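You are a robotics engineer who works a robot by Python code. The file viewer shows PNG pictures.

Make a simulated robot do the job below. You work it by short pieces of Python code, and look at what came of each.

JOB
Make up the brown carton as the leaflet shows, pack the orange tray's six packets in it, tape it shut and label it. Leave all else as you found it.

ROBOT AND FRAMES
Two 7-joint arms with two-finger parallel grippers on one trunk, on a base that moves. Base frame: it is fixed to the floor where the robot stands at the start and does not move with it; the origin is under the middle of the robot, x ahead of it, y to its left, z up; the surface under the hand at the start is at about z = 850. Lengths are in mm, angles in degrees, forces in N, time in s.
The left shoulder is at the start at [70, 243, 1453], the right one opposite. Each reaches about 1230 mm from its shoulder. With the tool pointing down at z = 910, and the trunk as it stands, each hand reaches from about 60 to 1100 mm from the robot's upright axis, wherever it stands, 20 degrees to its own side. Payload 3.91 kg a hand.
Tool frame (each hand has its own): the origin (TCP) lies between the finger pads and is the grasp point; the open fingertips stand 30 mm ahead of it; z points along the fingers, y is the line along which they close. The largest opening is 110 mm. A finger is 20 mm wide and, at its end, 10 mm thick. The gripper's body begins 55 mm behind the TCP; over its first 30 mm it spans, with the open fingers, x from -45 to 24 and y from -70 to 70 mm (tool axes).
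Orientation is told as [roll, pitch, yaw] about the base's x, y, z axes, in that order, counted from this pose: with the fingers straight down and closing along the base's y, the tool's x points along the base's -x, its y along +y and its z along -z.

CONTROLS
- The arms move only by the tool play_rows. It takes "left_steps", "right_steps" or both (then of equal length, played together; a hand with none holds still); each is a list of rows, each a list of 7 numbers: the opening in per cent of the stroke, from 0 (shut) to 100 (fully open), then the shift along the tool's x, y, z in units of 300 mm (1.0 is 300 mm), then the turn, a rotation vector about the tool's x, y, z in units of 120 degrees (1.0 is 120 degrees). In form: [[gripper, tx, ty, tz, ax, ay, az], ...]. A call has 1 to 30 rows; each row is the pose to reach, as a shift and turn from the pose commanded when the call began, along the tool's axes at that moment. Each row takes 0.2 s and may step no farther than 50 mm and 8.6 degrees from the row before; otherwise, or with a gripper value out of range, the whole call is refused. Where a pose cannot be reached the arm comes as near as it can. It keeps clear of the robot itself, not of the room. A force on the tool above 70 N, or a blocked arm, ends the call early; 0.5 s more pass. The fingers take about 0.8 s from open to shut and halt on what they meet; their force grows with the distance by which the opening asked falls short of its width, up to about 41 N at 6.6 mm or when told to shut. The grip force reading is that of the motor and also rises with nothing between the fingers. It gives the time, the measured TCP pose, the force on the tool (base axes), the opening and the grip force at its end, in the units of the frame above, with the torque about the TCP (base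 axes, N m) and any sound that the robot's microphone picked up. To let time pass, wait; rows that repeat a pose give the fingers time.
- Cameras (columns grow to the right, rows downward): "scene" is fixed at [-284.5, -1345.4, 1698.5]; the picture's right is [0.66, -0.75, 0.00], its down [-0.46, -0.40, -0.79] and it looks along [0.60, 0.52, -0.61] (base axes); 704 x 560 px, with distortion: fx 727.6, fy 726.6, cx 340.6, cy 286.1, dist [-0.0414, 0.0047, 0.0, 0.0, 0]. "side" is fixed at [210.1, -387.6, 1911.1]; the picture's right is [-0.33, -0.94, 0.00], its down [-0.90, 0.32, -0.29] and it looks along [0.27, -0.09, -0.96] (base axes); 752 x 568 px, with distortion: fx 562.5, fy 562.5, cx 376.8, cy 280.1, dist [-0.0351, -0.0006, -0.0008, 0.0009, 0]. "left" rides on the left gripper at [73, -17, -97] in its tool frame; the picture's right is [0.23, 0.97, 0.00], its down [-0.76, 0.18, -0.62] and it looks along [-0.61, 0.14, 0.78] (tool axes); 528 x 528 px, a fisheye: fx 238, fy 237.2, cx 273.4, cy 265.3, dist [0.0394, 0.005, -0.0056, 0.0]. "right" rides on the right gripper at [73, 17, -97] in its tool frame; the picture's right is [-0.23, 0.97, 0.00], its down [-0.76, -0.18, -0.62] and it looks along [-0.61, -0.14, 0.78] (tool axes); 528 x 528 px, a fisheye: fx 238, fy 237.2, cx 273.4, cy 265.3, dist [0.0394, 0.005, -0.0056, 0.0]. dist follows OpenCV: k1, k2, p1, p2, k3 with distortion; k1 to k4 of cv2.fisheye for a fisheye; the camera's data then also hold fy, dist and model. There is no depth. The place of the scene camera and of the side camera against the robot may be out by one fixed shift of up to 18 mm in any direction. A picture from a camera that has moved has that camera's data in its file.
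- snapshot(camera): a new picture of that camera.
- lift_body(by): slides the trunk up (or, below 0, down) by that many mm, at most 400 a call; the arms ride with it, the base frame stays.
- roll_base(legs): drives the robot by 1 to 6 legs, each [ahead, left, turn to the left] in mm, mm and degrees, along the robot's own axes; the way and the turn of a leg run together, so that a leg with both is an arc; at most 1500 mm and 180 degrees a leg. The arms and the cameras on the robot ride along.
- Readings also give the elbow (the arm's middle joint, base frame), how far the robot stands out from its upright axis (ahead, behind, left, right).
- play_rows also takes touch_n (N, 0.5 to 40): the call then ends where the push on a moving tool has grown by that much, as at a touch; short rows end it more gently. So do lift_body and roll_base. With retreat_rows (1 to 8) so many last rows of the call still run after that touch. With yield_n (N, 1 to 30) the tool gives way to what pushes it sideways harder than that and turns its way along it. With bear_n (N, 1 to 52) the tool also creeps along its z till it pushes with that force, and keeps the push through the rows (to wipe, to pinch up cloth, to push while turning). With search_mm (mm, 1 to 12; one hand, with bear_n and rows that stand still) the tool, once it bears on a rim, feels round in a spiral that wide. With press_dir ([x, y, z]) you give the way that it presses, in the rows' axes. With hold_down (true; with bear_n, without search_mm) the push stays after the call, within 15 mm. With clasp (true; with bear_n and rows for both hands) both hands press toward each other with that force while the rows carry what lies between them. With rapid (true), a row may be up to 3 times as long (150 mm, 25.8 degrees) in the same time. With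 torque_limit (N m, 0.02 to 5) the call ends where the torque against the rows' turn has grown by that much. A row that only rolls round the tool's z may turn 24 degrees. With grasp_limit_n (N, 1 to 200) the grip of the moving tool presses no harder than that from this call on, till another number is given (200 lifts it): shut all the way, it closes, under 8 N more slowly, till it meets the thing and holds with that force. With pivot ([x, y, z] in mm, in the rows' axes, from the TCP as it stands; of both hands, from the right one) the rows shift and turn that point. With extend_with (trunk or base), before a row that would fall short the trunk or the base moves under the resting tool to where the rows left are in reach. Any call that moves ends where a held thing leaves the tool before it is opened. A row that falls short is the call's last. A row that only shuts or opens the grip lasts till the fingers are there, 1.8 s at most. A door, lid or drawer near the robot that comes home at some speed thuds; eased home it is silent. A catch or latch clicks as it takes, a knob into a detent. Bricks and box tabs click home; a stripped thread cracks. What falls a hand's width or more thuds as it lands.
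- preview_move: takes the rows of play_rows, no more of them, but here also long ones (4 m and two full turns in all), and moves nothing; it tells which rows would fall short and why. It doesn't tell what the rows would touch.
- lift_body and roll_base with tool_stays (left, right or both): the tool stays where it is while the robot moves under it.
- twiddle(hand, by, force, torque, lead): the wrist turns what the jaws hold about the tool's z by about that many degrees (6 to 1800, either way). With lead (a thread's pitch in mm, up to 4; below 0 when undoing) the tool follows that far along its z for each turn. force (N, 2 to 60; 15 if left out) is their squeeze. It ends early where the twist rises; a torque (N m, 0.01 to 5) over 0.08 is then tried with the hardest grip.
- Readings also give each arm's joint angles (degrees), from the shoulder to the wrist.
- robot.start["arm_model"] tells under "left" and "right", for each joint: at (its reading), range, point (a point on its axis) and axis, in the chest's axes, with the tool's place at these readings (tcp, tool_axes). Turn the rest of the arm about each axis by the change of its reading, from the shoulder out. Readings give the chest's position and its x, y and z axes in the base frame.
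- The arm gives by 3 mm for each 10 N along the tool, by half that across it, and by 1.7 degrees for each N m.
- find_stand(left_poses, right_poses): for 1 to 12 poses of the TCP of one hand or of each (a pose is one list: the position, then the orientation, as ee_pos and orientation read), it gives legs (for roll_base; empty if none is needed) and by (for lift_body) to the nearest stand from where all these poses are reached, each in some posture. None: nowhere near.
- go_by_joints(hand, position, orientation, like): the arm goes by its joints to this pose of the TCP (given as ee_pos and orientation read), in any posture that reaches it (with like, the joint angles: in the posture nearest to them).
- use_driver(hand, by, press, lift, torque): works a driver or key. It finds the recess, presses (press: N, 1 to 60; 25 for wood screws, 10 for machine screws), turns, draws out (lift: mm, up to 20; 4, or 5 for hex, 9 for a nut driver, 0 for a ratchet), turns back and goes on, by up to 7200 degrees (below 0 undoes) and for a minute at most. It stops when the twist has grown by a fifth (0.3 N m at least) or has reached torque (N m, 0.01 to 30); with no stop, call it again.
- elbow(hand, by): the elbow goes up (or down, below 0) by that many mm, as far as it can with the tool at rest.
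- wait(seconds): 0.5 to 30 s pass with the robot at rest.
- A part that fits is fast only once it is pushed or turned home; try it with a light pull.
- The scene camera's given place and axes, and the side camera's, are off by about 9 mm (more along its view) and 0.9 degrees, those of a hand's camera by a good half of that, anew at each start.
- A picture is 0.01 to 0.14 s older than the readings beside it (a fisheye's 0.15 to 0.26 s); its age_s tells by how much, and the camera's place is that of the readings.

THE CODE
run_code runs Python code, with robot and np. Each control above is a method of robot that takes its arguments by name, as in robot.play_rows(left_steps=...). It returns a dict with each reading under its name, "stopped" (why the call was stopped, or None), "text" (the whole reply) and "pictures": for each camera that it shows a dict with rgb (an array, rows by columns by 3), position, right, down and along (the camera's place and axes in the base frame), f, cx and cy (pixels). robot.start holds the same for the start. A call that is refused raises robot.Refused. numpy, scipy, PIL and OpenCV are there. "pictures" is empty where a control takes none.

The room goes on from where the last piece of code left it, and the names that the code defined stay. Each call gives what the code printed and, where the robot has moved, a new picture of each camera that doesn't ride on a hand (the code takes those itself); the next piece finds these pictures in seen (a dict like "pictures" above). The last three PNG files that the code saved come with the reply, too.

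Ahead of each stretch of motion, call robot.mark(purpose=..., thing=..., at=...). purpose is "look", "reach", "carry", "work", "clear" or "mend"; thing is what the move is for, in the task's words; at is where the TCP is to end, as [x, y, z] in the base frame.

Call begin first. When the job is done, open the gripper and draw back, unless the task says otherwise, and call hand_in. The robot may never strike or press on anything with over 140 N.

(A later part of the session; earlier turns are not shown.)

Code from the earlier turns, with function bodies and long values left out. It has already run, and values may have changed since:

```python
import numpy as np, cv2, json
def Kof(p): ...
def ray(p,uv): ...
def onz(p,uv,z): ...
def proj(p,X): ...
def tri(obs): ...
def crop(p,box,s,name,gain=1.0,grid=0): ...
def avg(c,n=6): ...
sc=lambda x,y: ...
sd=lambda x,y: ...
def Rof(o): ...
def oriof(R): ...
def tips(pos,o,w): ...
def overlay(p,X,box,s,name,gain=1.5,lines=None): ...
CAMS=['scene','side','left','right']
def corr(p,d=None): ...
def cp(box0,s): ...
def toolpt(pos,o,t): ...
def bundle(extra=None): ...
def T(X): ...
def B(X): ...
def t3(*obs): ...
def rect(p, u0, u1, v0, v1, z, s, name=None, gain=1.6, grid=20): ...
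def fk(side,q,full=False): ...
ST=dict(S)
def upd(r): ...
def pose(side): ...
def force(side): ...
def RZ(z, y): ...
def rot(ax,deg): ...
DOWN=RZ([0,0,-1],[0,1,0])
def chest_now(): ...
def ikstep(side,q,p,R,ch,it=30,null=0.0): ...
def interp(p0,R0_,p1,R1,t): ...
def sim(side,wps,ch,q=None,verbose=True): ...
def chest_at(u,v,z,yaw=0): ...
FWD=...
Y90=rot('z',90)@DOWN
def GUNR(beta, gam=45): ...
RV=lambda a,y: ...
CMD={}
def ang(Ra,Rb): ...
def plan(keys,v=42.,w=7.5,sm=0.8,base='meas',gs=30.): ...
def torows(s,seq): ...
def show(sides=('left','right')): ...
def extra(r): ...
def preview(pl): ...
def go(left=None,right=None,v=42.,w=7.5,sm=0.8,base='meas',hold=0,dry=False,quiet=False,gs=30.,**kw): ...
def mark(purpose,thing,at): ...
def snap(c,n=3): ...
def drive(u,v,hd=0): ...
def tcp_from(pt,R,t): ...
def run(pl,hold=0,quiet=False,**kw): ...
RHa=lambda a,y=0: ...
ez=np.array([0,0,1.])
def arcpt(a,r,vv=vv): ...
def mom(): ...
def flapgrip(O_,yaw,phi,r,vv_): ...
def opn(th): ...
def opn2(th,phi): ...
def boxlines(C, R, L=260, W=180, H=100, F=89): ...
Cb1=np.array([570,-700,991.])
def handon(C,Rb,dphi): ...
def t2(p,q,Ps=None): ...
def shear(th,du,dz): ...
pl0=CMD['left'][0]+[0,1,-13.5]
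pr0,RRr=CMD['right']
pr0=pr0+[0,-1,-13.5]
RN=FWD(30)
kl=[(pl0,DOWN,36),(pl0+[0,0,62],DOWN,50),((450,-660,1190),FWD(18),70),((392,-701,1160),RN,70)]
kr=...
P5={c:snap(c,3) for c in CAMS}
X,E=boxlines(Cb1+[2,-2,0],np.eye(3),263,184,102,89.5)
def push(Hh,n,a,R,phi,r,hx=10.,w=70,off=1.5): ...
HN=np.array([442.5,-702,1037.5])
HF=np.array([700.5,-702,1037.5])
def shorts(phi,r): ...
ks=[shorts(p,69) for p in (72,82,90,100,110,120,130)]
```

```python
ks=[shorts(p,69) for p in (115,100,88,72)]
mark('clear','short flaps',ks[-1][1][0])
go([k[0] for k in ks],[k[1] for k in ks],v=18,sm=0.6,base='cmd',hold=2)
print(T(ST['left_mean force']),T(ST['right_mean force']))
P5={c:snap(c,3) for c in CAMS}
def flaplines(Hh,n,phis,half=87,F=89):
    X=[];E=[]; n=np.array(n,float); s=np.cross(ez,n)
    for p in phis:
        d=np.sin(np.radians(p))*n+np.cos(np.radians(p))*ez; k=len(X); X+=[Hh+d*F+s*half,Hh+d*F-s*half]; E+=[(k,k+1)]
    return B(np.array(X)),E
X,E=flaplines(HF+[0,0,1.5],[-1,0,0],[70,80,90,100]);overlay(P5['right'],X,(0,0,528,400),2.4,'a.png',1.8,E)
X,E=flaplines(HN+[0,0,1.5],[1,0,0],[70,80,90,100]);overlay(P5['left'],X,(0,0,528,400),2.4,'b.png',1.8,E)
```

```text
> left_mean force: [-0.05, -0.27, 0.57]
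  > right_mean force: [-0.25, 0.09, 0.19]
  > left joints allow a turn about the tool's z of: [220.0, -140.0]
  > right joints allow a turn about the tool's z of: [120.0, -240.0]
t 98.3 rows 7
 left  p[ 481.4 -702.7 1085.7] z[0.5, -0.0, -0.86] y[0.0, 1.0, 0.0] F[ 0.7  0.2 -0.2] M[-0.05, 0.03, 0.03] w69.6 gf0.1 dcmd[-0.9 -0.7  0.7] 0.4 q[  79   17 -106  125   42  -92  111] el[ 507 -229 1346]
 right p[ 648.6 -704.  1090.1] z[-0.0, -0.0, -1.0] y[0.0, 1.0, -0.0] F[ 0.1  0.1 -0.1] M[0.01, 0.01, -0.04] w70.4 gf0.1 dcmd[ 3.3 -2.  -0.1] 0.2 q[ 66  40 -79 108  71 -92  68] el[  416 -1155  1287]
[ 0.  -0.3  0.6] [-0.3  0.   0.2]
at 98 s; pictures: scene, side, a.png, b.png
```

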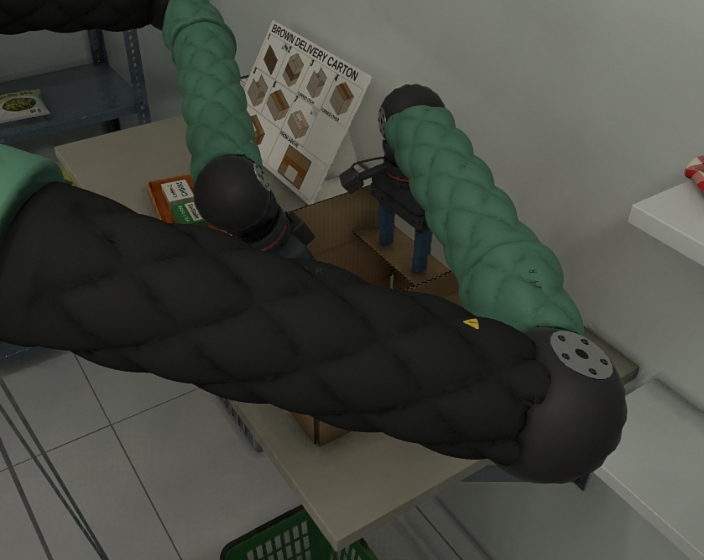

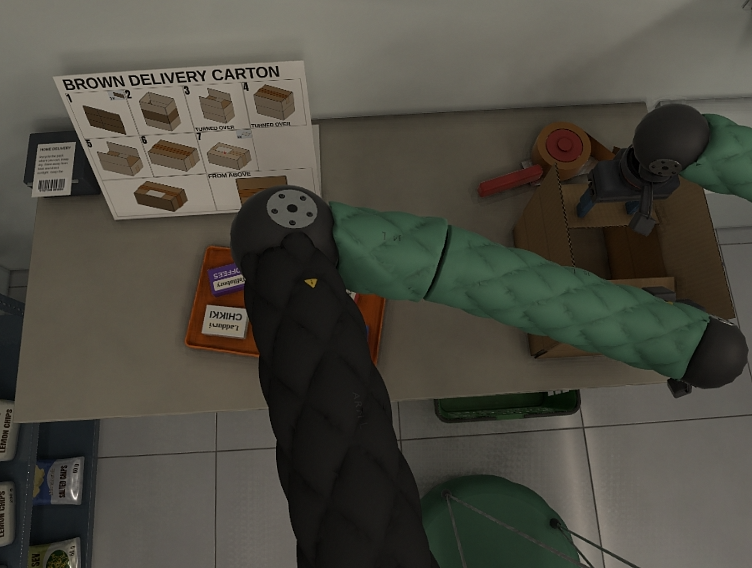

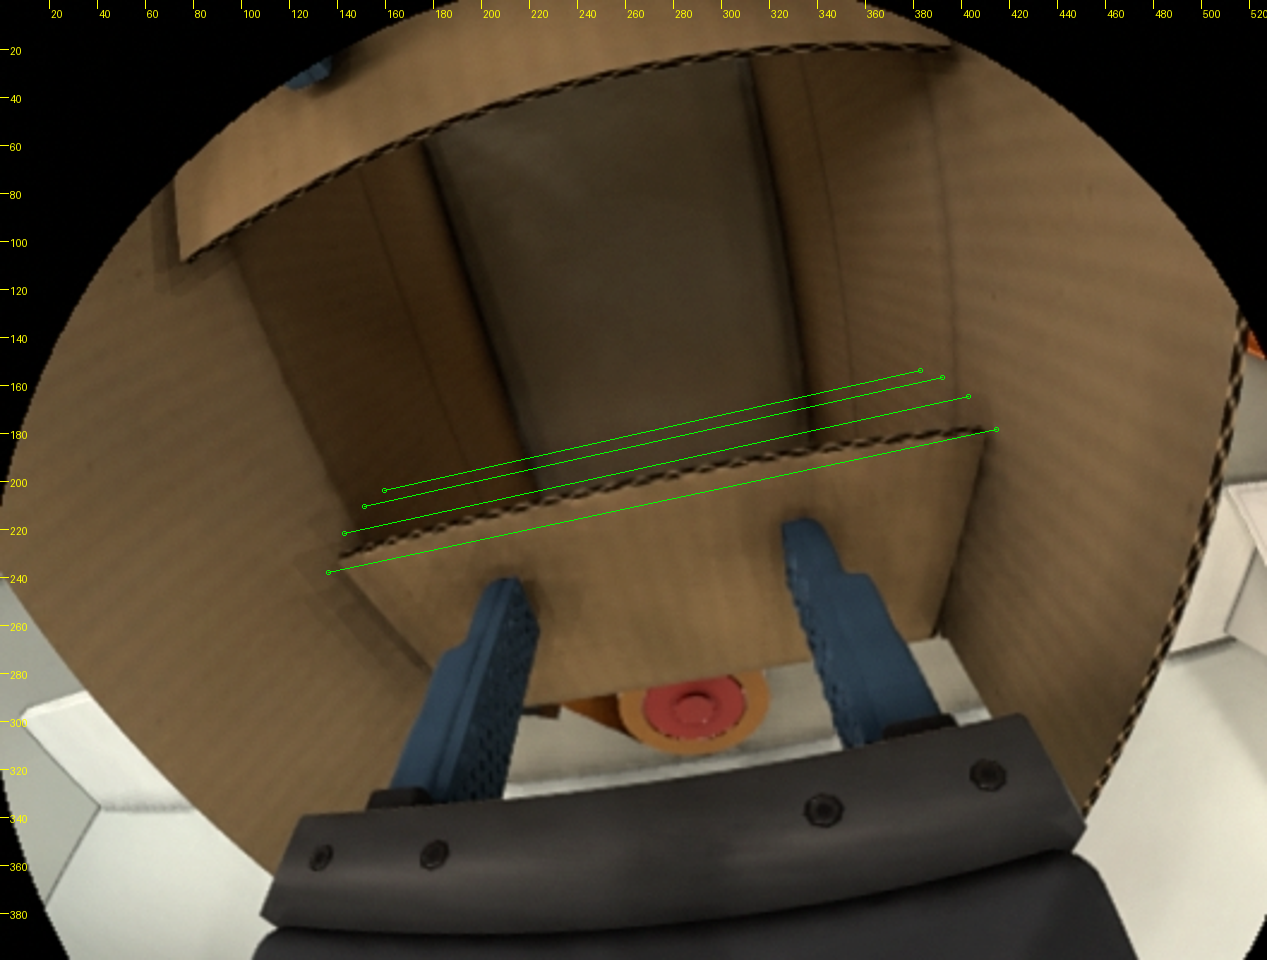

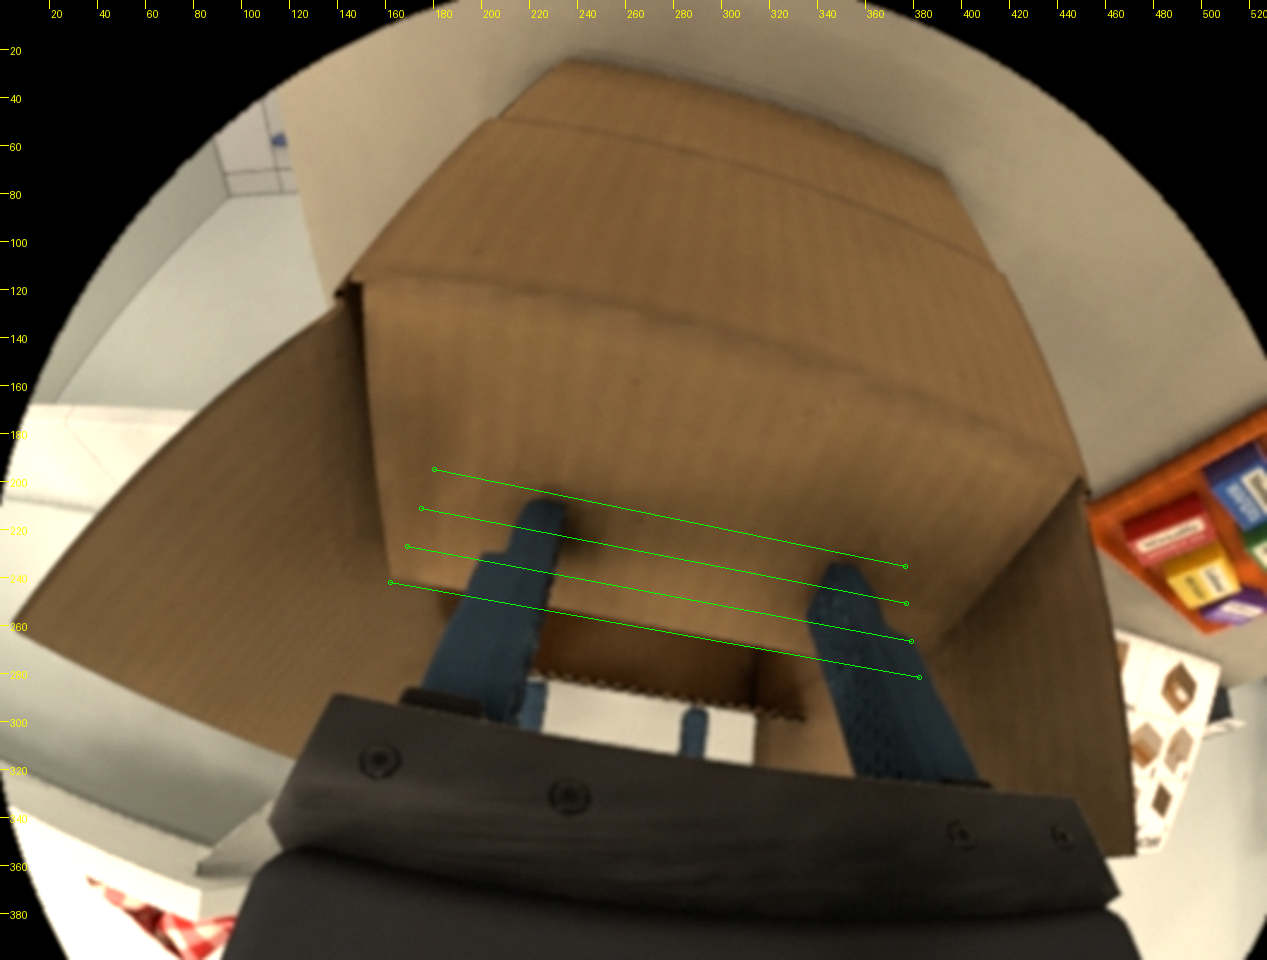

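```python
HL=np.array([571.5,-612.5,1041.]); HR=np.array([571.5,-791.5,1041.])
RLP=rot('u',-45)@DOWN
lpush=lambda phi,r,H=None: push(HL if H is None else H,[0,-1,0],45,RLP,phi,r,w=0)
mark('reach','long flaps',lpush(-8,80)[0])
kl=[((460,-700,1125),RN,55),((455,-650,1185),rot('u',-15)@FWD(18),30),((530,-565,1180),rot('u',-38)@FWD(5),0),lpush(-10,80),None]
kr=[((645,-703,1118),DOWN,75),((625,-703,1120),rot('z',25)@DOWN,85),((580,-715,1118),rot('z',78)@DOWN,110),((571.5,-735,1108),Y90,110),((571.5,-735,1047),Y90,110)]
go(kl,kr,dry=True)
go(kl,kr,v=[25,35,40,25,16],hold=2)
print(T(ST['right_mean force']))
crop(snap('right'),(0,0,528,400),2,'a.png',1.5,20);crop(snap('left'),(0,0,528,400),2,'b.png',1.5,20)
```

```text
preview 17 rows: every row is in reach
  > left_mean force: [0.06, 0.15, 0.06]
  > right_mean force: [0.02, -0.35, 4.84]
  > left joints allow a turn about the tool's z of: [230.0, -110.0]
  > right joints allow a turn about the tool's z of: [210.0, -160.0]
t 103.7 rows 23
 left  p[ 572.4 -569.2 1133.7] z[-0.0, -0.7, -0.71] y[-0.0, 0.71, -0.7] F[-1.   0.1 -0.8] M[-0.02, -0.01, -0.02] w0.1 gf31.6 dcmd[ 0.9 -0.4  0. ] 0.6 q[ 69  47 -86 118  92 -46  61] el[ 356   16 1314]
 right p[ 568.9 -733.7 1047.4] z[0.0, 0.0, -1.0] y[-1.0, -0.01, -0.0] F[ 0.5 -0.7  4.6] M[-0.03, 0.0, 0.02] w108.6 gf0.8 dcmd[-2.6  1.3  0.4] 0.4 q[ 68  46 -88 118  69 -84 -17] el[  385 -1201  1302]
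[ 0.1 -0.3  4.8]
at 104 s; pictures: scene, side, a.png, b.png
```

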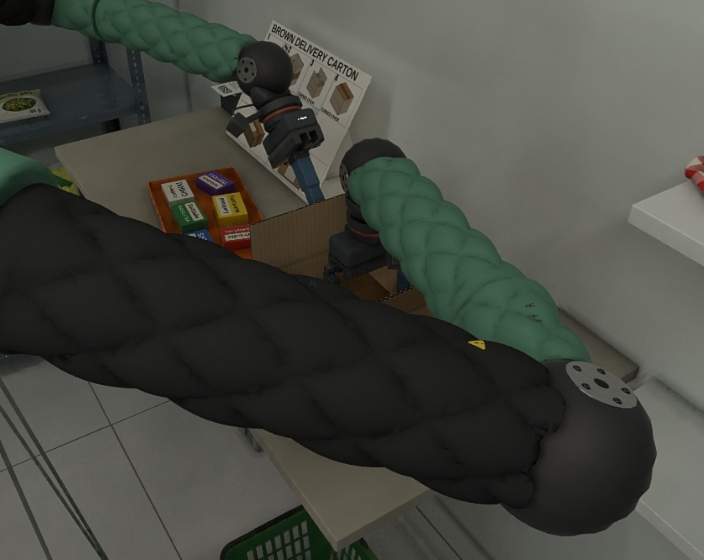

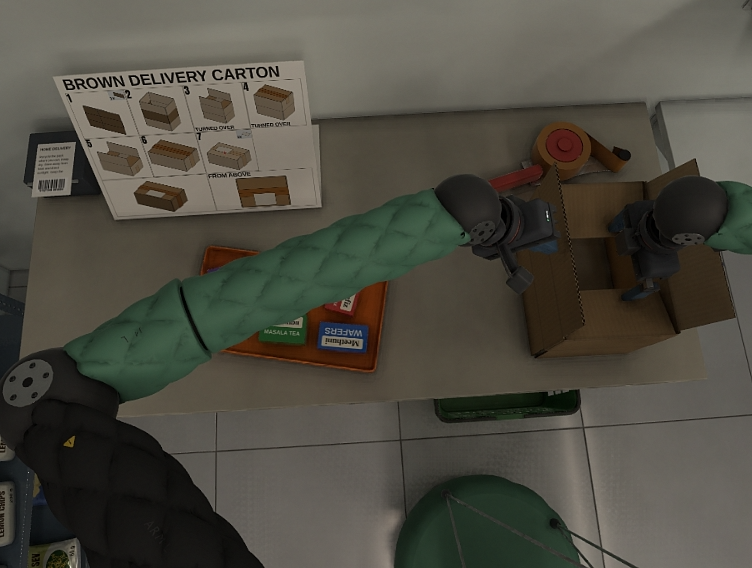

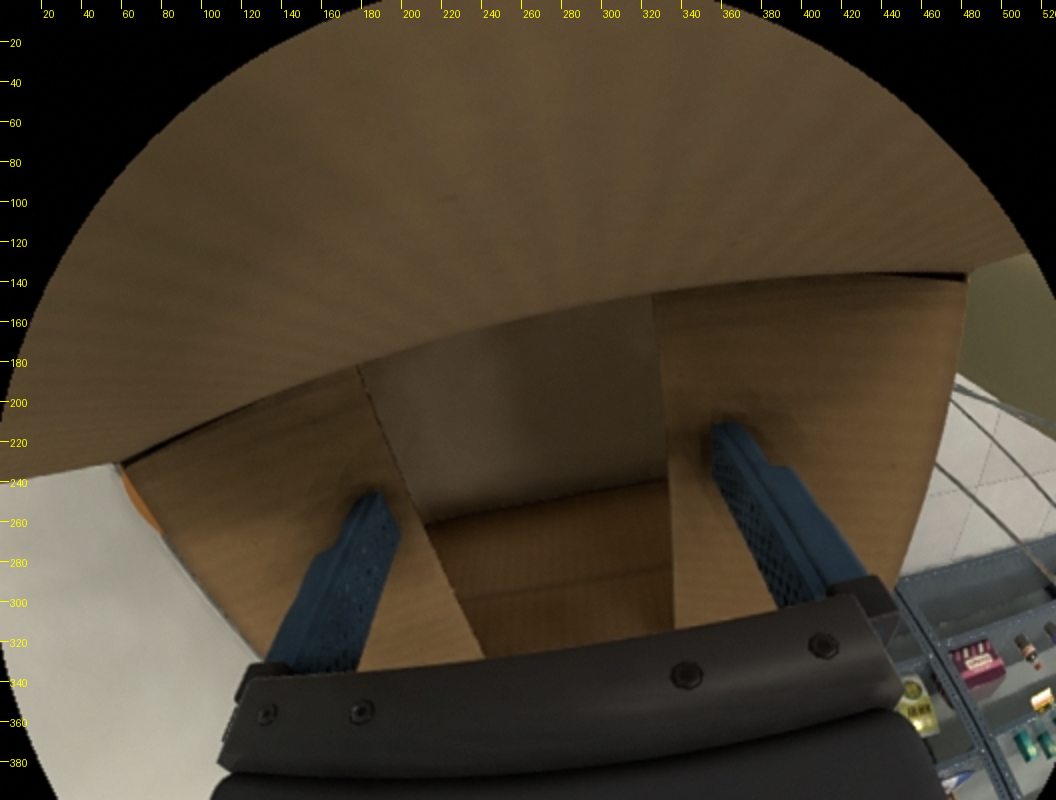

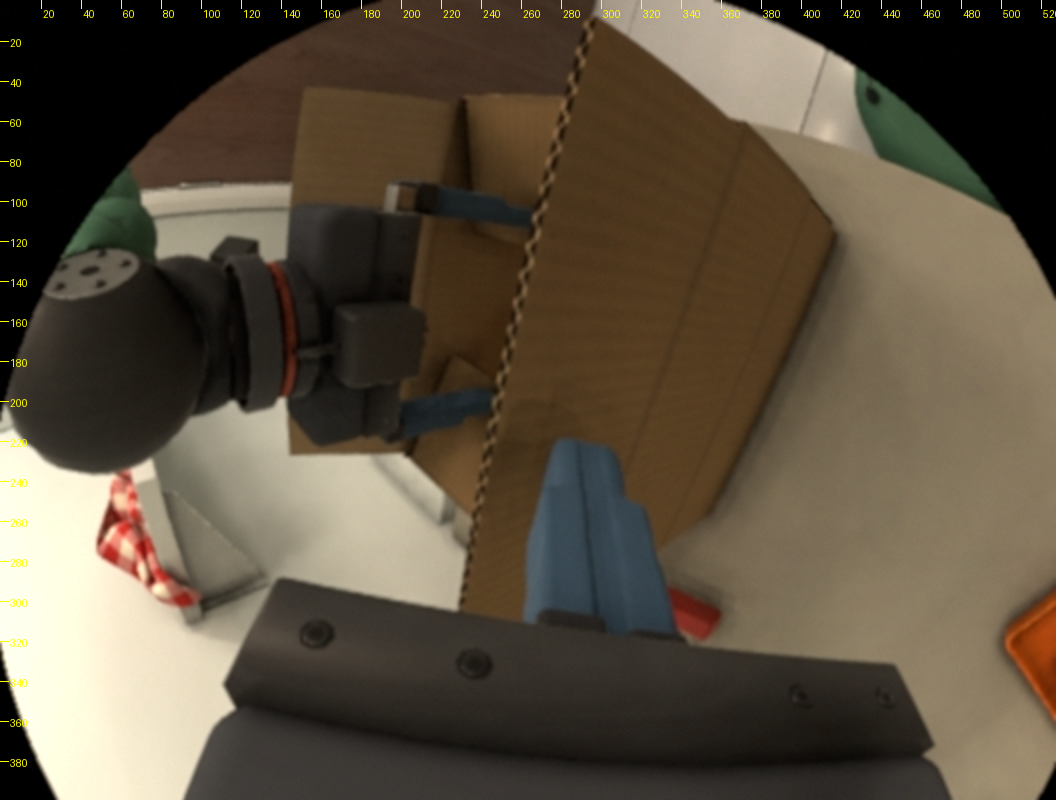

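```python
mark('work','long flaps',lpush(88,76)[0])
go([lpush(p,r) for p,r in [(-3,84),(3,83),(10,81),(20,79.5),(32,78.5)]],v=[8,6,8,11,12],sm=0.5,hold=2)
print(T(ST['left_mean force']),T(ST['right_mean force']))
crop(snap('right'),(0,0,528,400),2,'a.png',1.5,20);crop(snap('left'),(0,0,528,400),2,'b.png',1.5,20)
```

```text
> left_mean force: [0.41, 2.52, 6.57]
  > right_mean force: [0.17, -2.46, 3.94]
  > left joints allow a turn about the tool's z of: [230.0, -100.0]
t 106.0 rows 11
 left  p[ 573.7 -624.6 1125.6] z[-0.0, -0.71, -0.7] y[-0.0, 0.7, -0.71] F[-0.4  3.1  6.6] M[-0.13, -0.01, -0.02] w0.1 gf31.9 dcmd[ 2.2 -0.1  3.1] 0.5 q[ 69  42 -87 116  88 -44  66] el[ 387  -22 1300]
[-0.3  2.5  6.6] [ 0.8 -2.3  3.9]
at 106 s; pictures: scene, side, a.png, b.png
```

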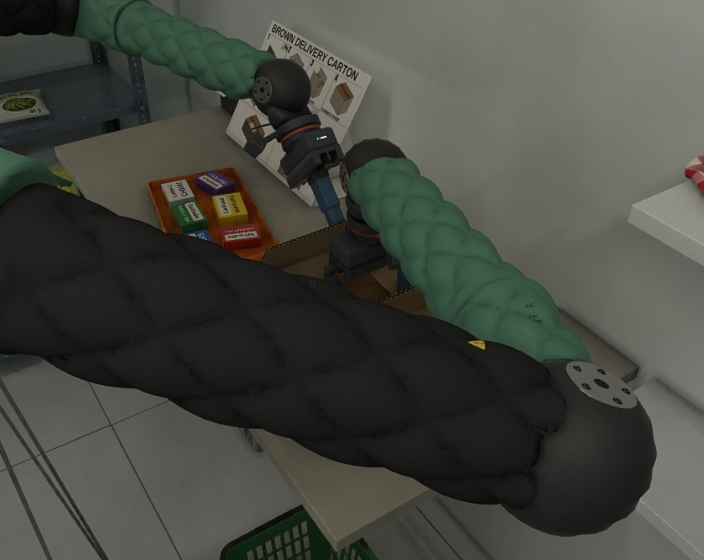

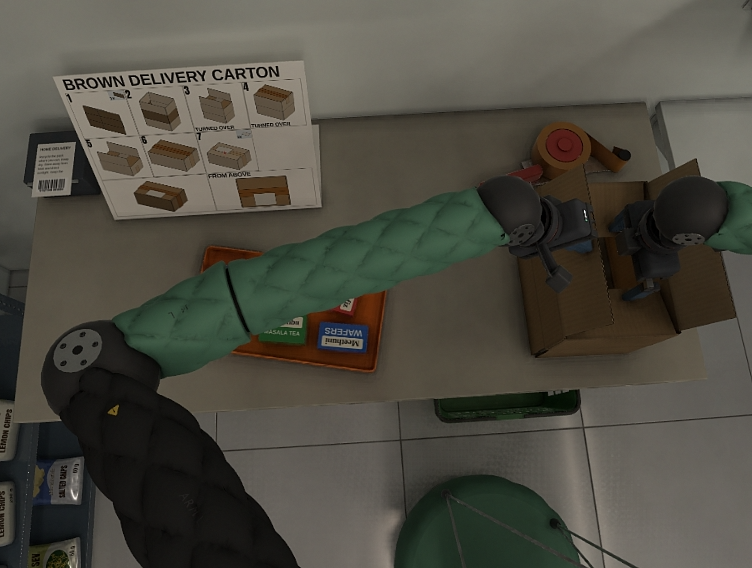

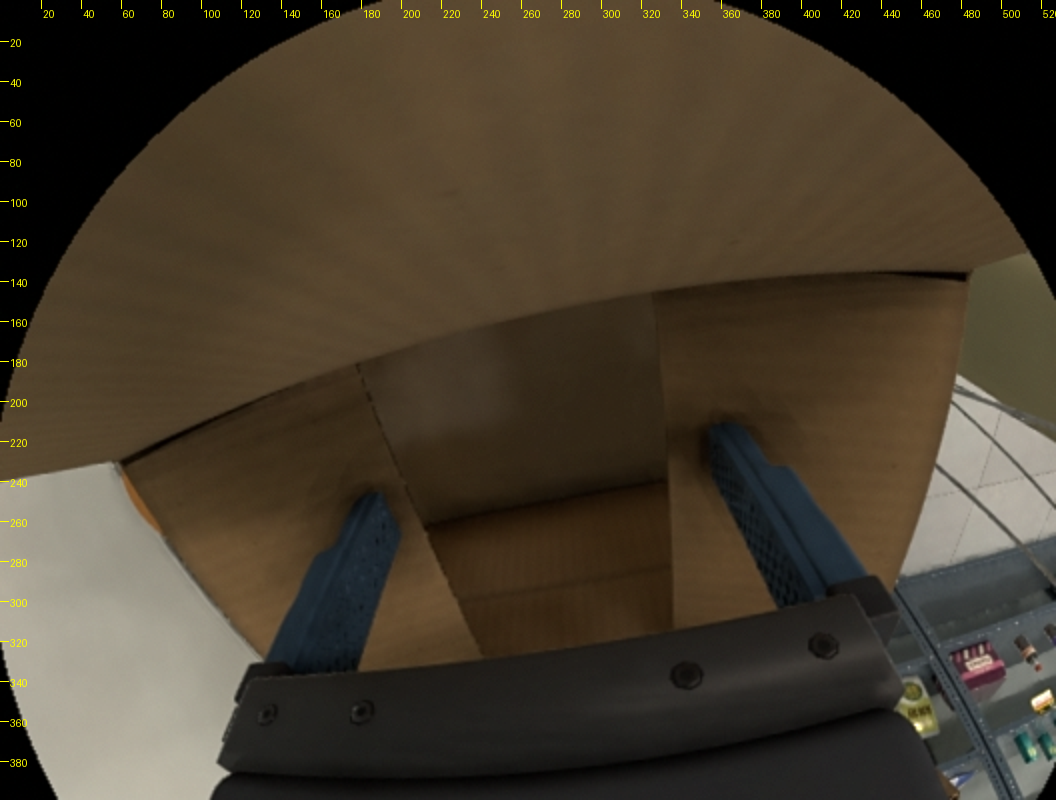

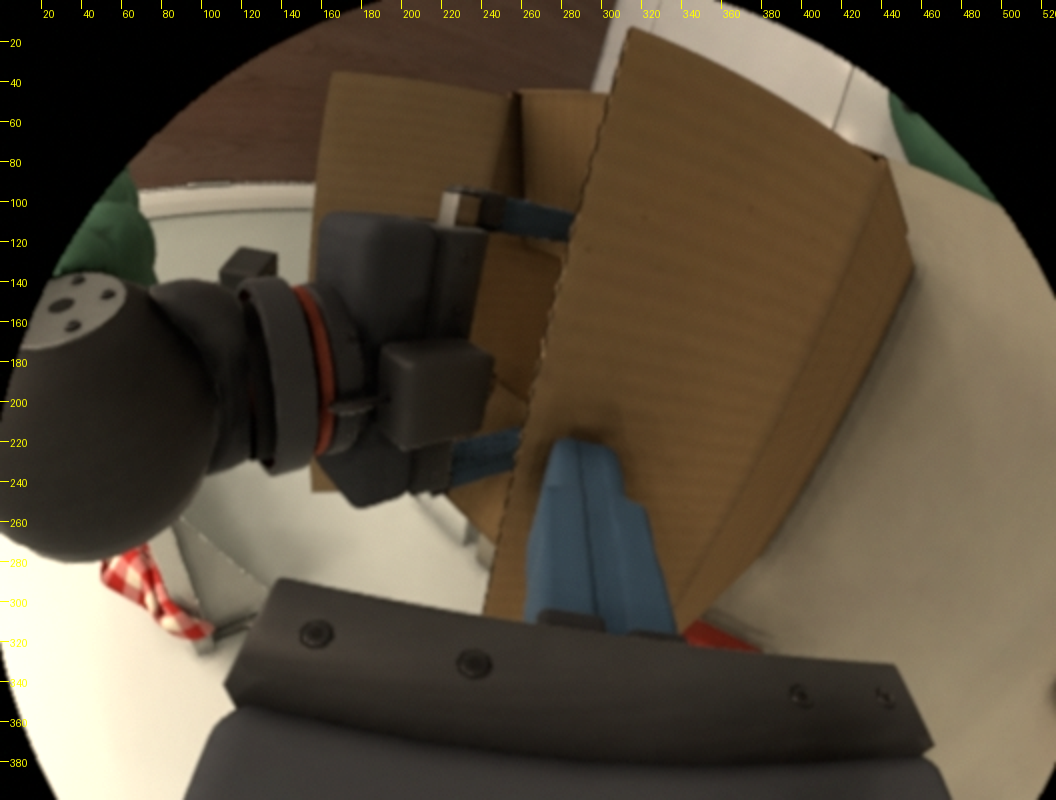

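```python
go([lpush(p,r) for p,r in [(44,78),(56,77.5),(68,77),(80,76.5),(91,76.5)]],v=12,sm=0.5,base='cmd',hold=2)
print(T(ST['left_mean force']),T(ST['right_mean force']))
crop(snap('right'),(0,0,528,400),2,'a.png',1.5,20);crop(snap('left'),(0,0,528,400),2,'b.png',1.5,20)
```

```text
> left_mean force: [2.12, -3.07, 5.59]
  > right_mean force: [0.52, 1.17, 3.39]
  > left joints allow a turn about the tool's z of: [230.0, -110.0]
t 107.9 rows 9
 left  p[ 572.1 -657.  1072.3] z[0.0, -0.72, -0.7] y[0.0, 0.7, -0.72] F[ 2.  -2.4  5.8] M[-0.14, -0.08, -0.01] w0.1 gf32.7 dcmd[ 0.6 -2.1  2.5] 0.8 q[ 66  38 -89 113  83 -41  67] el[ 400  -51 1268]
[ 2.9 -2.4  5.6] [0.2 1.3 3.4]
at 108 s; pictures: scene, side, a.png, b.png
```

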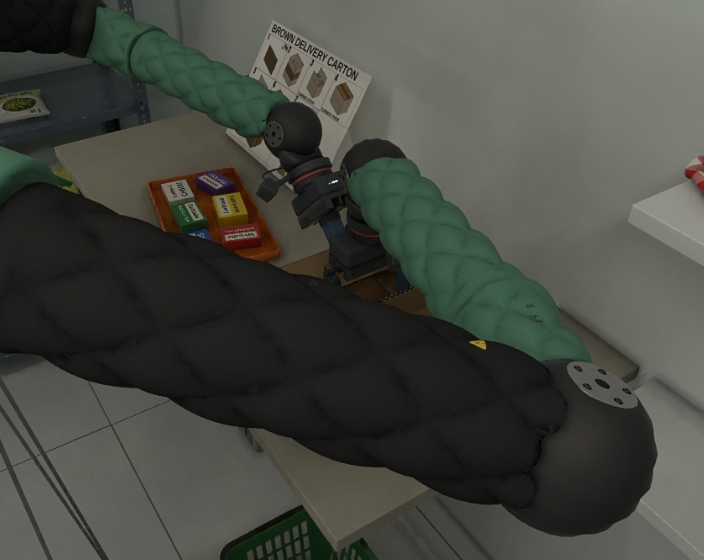

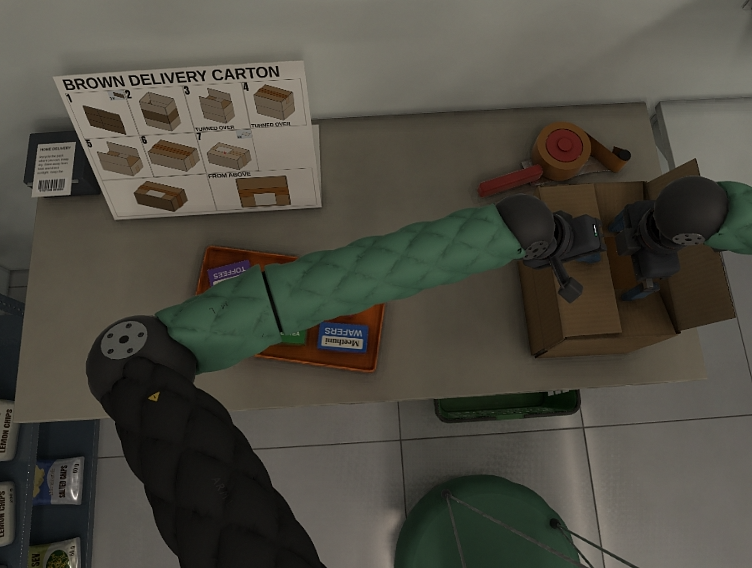

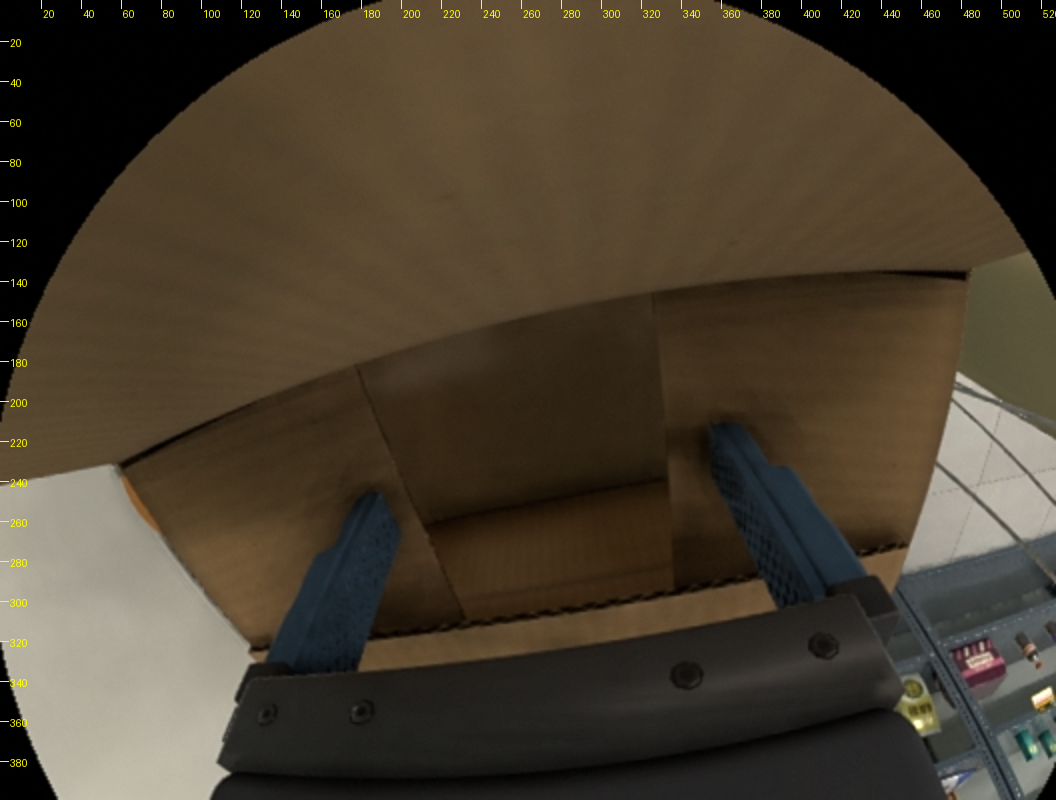

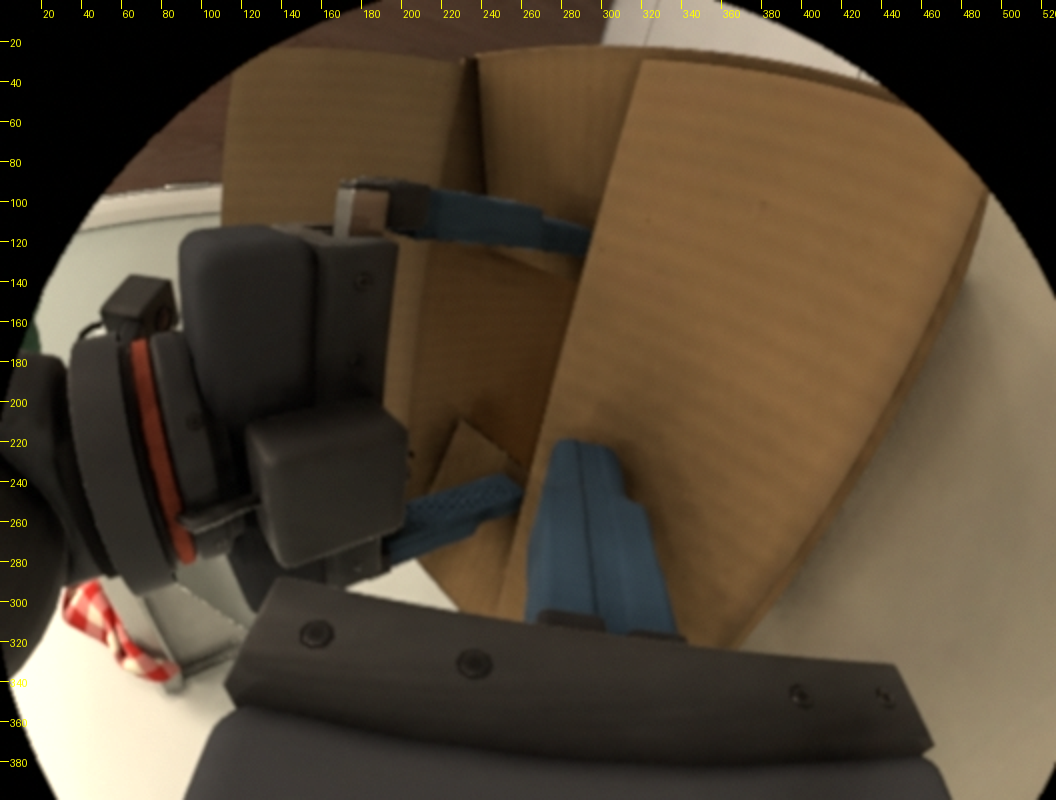

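```python
RRP=rot('u',45)@Y90
rpush=lambda phi,r,H=None: push(HR if H is None else H,[0,1,0],45,RRP,phi,r,w=70)
mark('reach','long flaps',rpush(-40,82)[0])
pL=CMD['left'][0]+[-1,1,-3.5]
kl=[(pL,RLP,0),None,None,None]
kr=[((571.5,-738,1110),Y90,105),((571.5,-790,1175),rot('u',15)@Y90,85),((571.5,-880,1160),rot('u',40)@Y90,70),rpush(-42,82)]
go(kl,kr,v=[20,38,40,22],base={'left':'cmd','right':'meas'},hold=2)
print(T(ST['left_mean force']))
crop(snap('right'),(0,0,528,400),2,'a.png',1.5,20);crop(snap('left'),(0,0,528,400),2,'b.png',1.5,20)
```

```text
> left_mean force: [2.54, -0.69, 9.54]
  > right_mean force: [0.07, 0.01, -0.1]
  > left joints allow a turn about the tool's z of: [230.0, -110.0]
  > right joints allow a turn about the tool's z of: [240.0, -110.0]
t 111.2 rows 16
 left  p[ 571.7 -654.8 1069.6] z[0.0, -0.72, -0.7] y[0.0, 0.7, -0.72] F[2.8 0.1 9.2] M[-0.12, -0.05, 0.02] w0.1 gf31.5 dcmd[ 1.2 -1.   3.3] 0.8 q[ 66  38 -89 113  83 -41  66] el[ 398  -49 1268]
 right p[ 571.2 -875.6 1114.6] z[0.0, 0.7, -0.71] y[-1.0, -0.0, -0.0] F[-0.6 -0.3 -0.5] M[0.01, -0.01, 0.01] w69.7 gf0.0 dcmd[-0.3  0.2 -0.5] 0.4 q[ 56  71 -72 116 111 -52 -60] el[  197 -1341  1343]
[2.6 0.  9.5]
at 111 s; pictures: scene, side, a.png, b.png
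```

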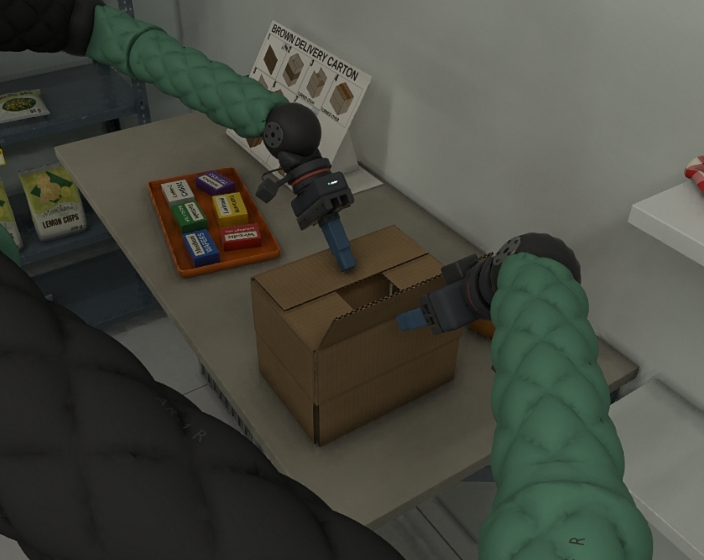

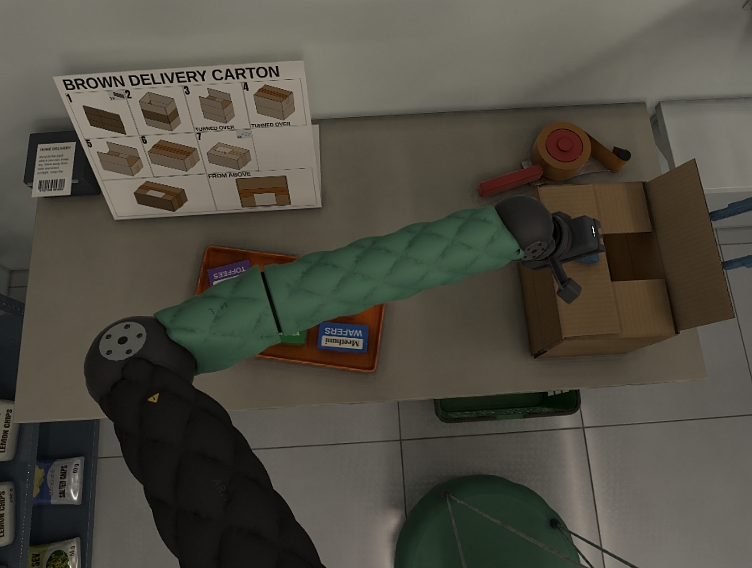

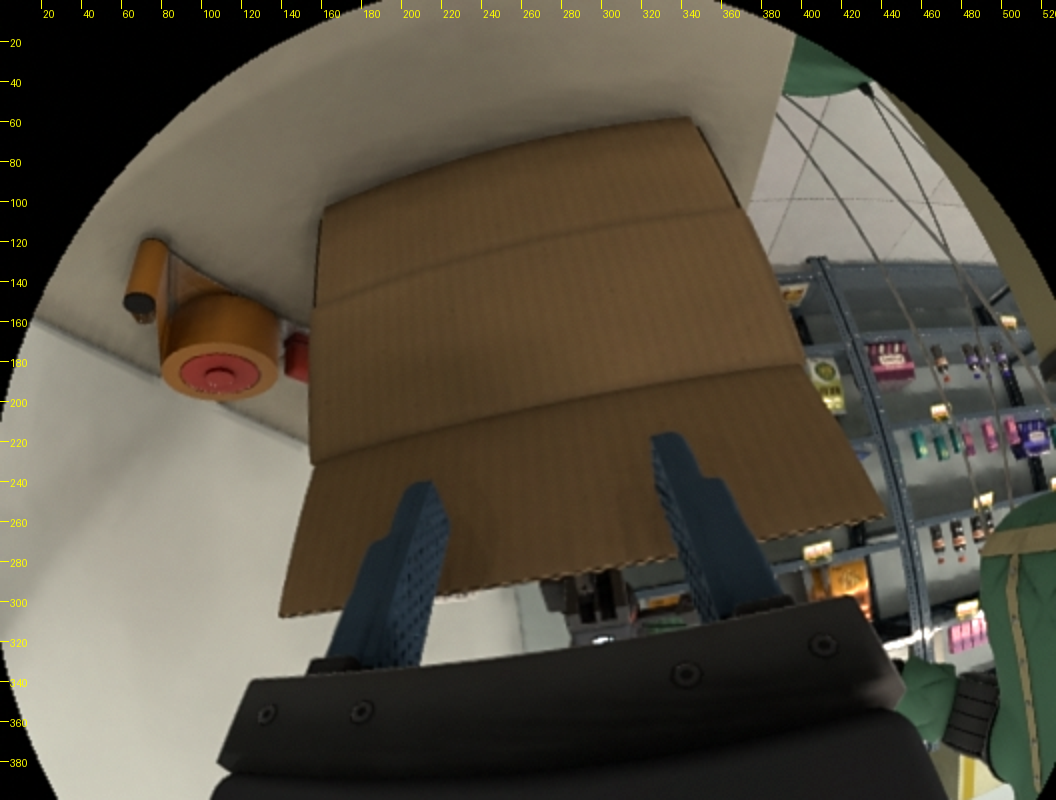

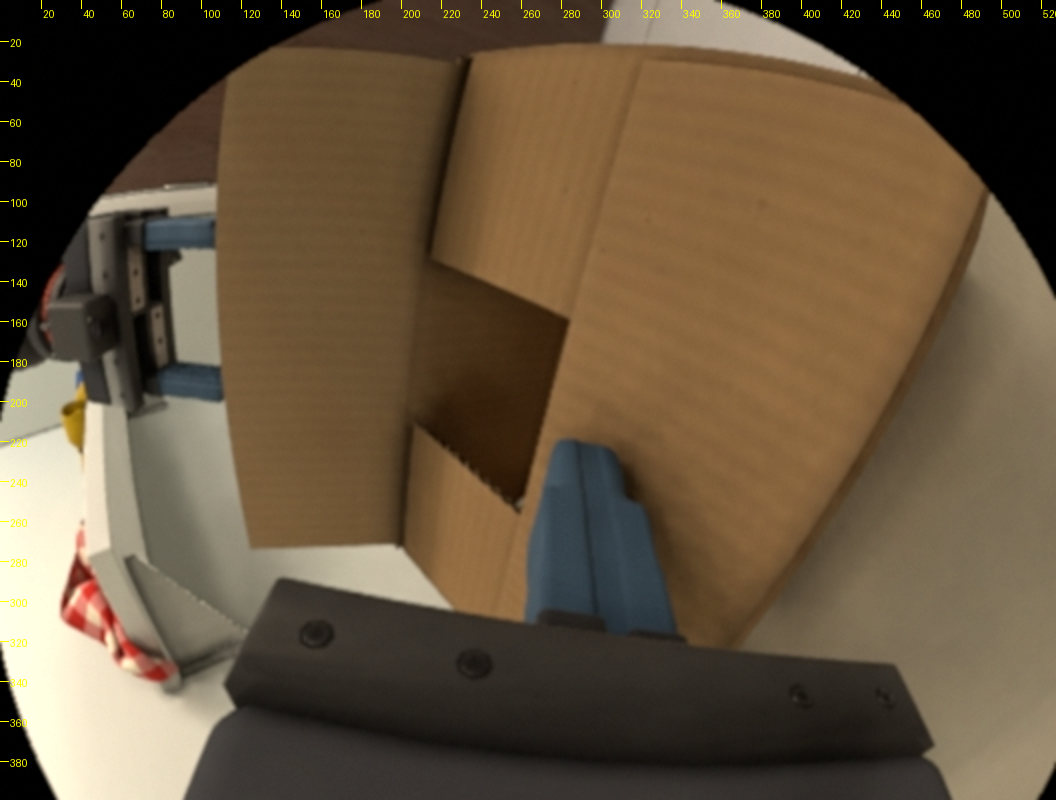

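```python
mark('work','long flaps',rpush(91,75)[0])
go(right=[rpush(p,r) for p,r in [(-32,82),(-20,81.5),(-8,80.5),(5,79.5),(18,78.5),(32,77.5),(44,77),(56,76.5),(68,76),(80,75.5),(91,75.5)]],v=13,sm=0.5,hold=2)
print(T(ST['left_mean force']),T(ST['right_mean force']));show(('left',))
P6={c:snap(c,3) for c in CAMS}
crop(P6['right'],(0,0,528,400),2,'a.png',1.5,20);crop(P6['left'],(0,0,528,400),2,'b.png',1.5,20); rect(P6['side'],400,740,-840,-560,1043,3.5,'c.png')
```

```text
> left_mean force: [0.36, -0.58, 9.07]
  > right_mean force: [1.25, 0.01, 6.0]
  > right joints allow a turn about the tool's z of: [220.0, -120.0]
t 114.7 rows 17
 right p[ 572.3 -750.6 1072.7] z[0.0, 0.71, -0.7] y[-1.0, 0.01, 0.0] F[0.7 0.1 5.2] M[0.1, -0.13, 0.06] w69.7 gf0.0 dcmd[ 0.8 -0.4  2.9] 0.5 q[ 56  59 -77 117  98 -46 -46] el[  273 -1285  1288]
[ 0.5 -0.5  9.1] [1.2 0.3 6. ]
 left  p[ 571.7 -654.8 1069.6] z[0.0, -0.72, -0.7] y[0.0, 0.7, -0.72] F[0.5 0.4 9.7] M[-0.14, -0.03, -0.03] w0.1 gf31.5 dcmd[ 1.2 -1.   3.3] 0.8 q[ 66  38 -89 113  84 -41  66] el[ 397  -50 1270]
at 115 s; pictures: scene, side, a.png, b.png, c.png
```

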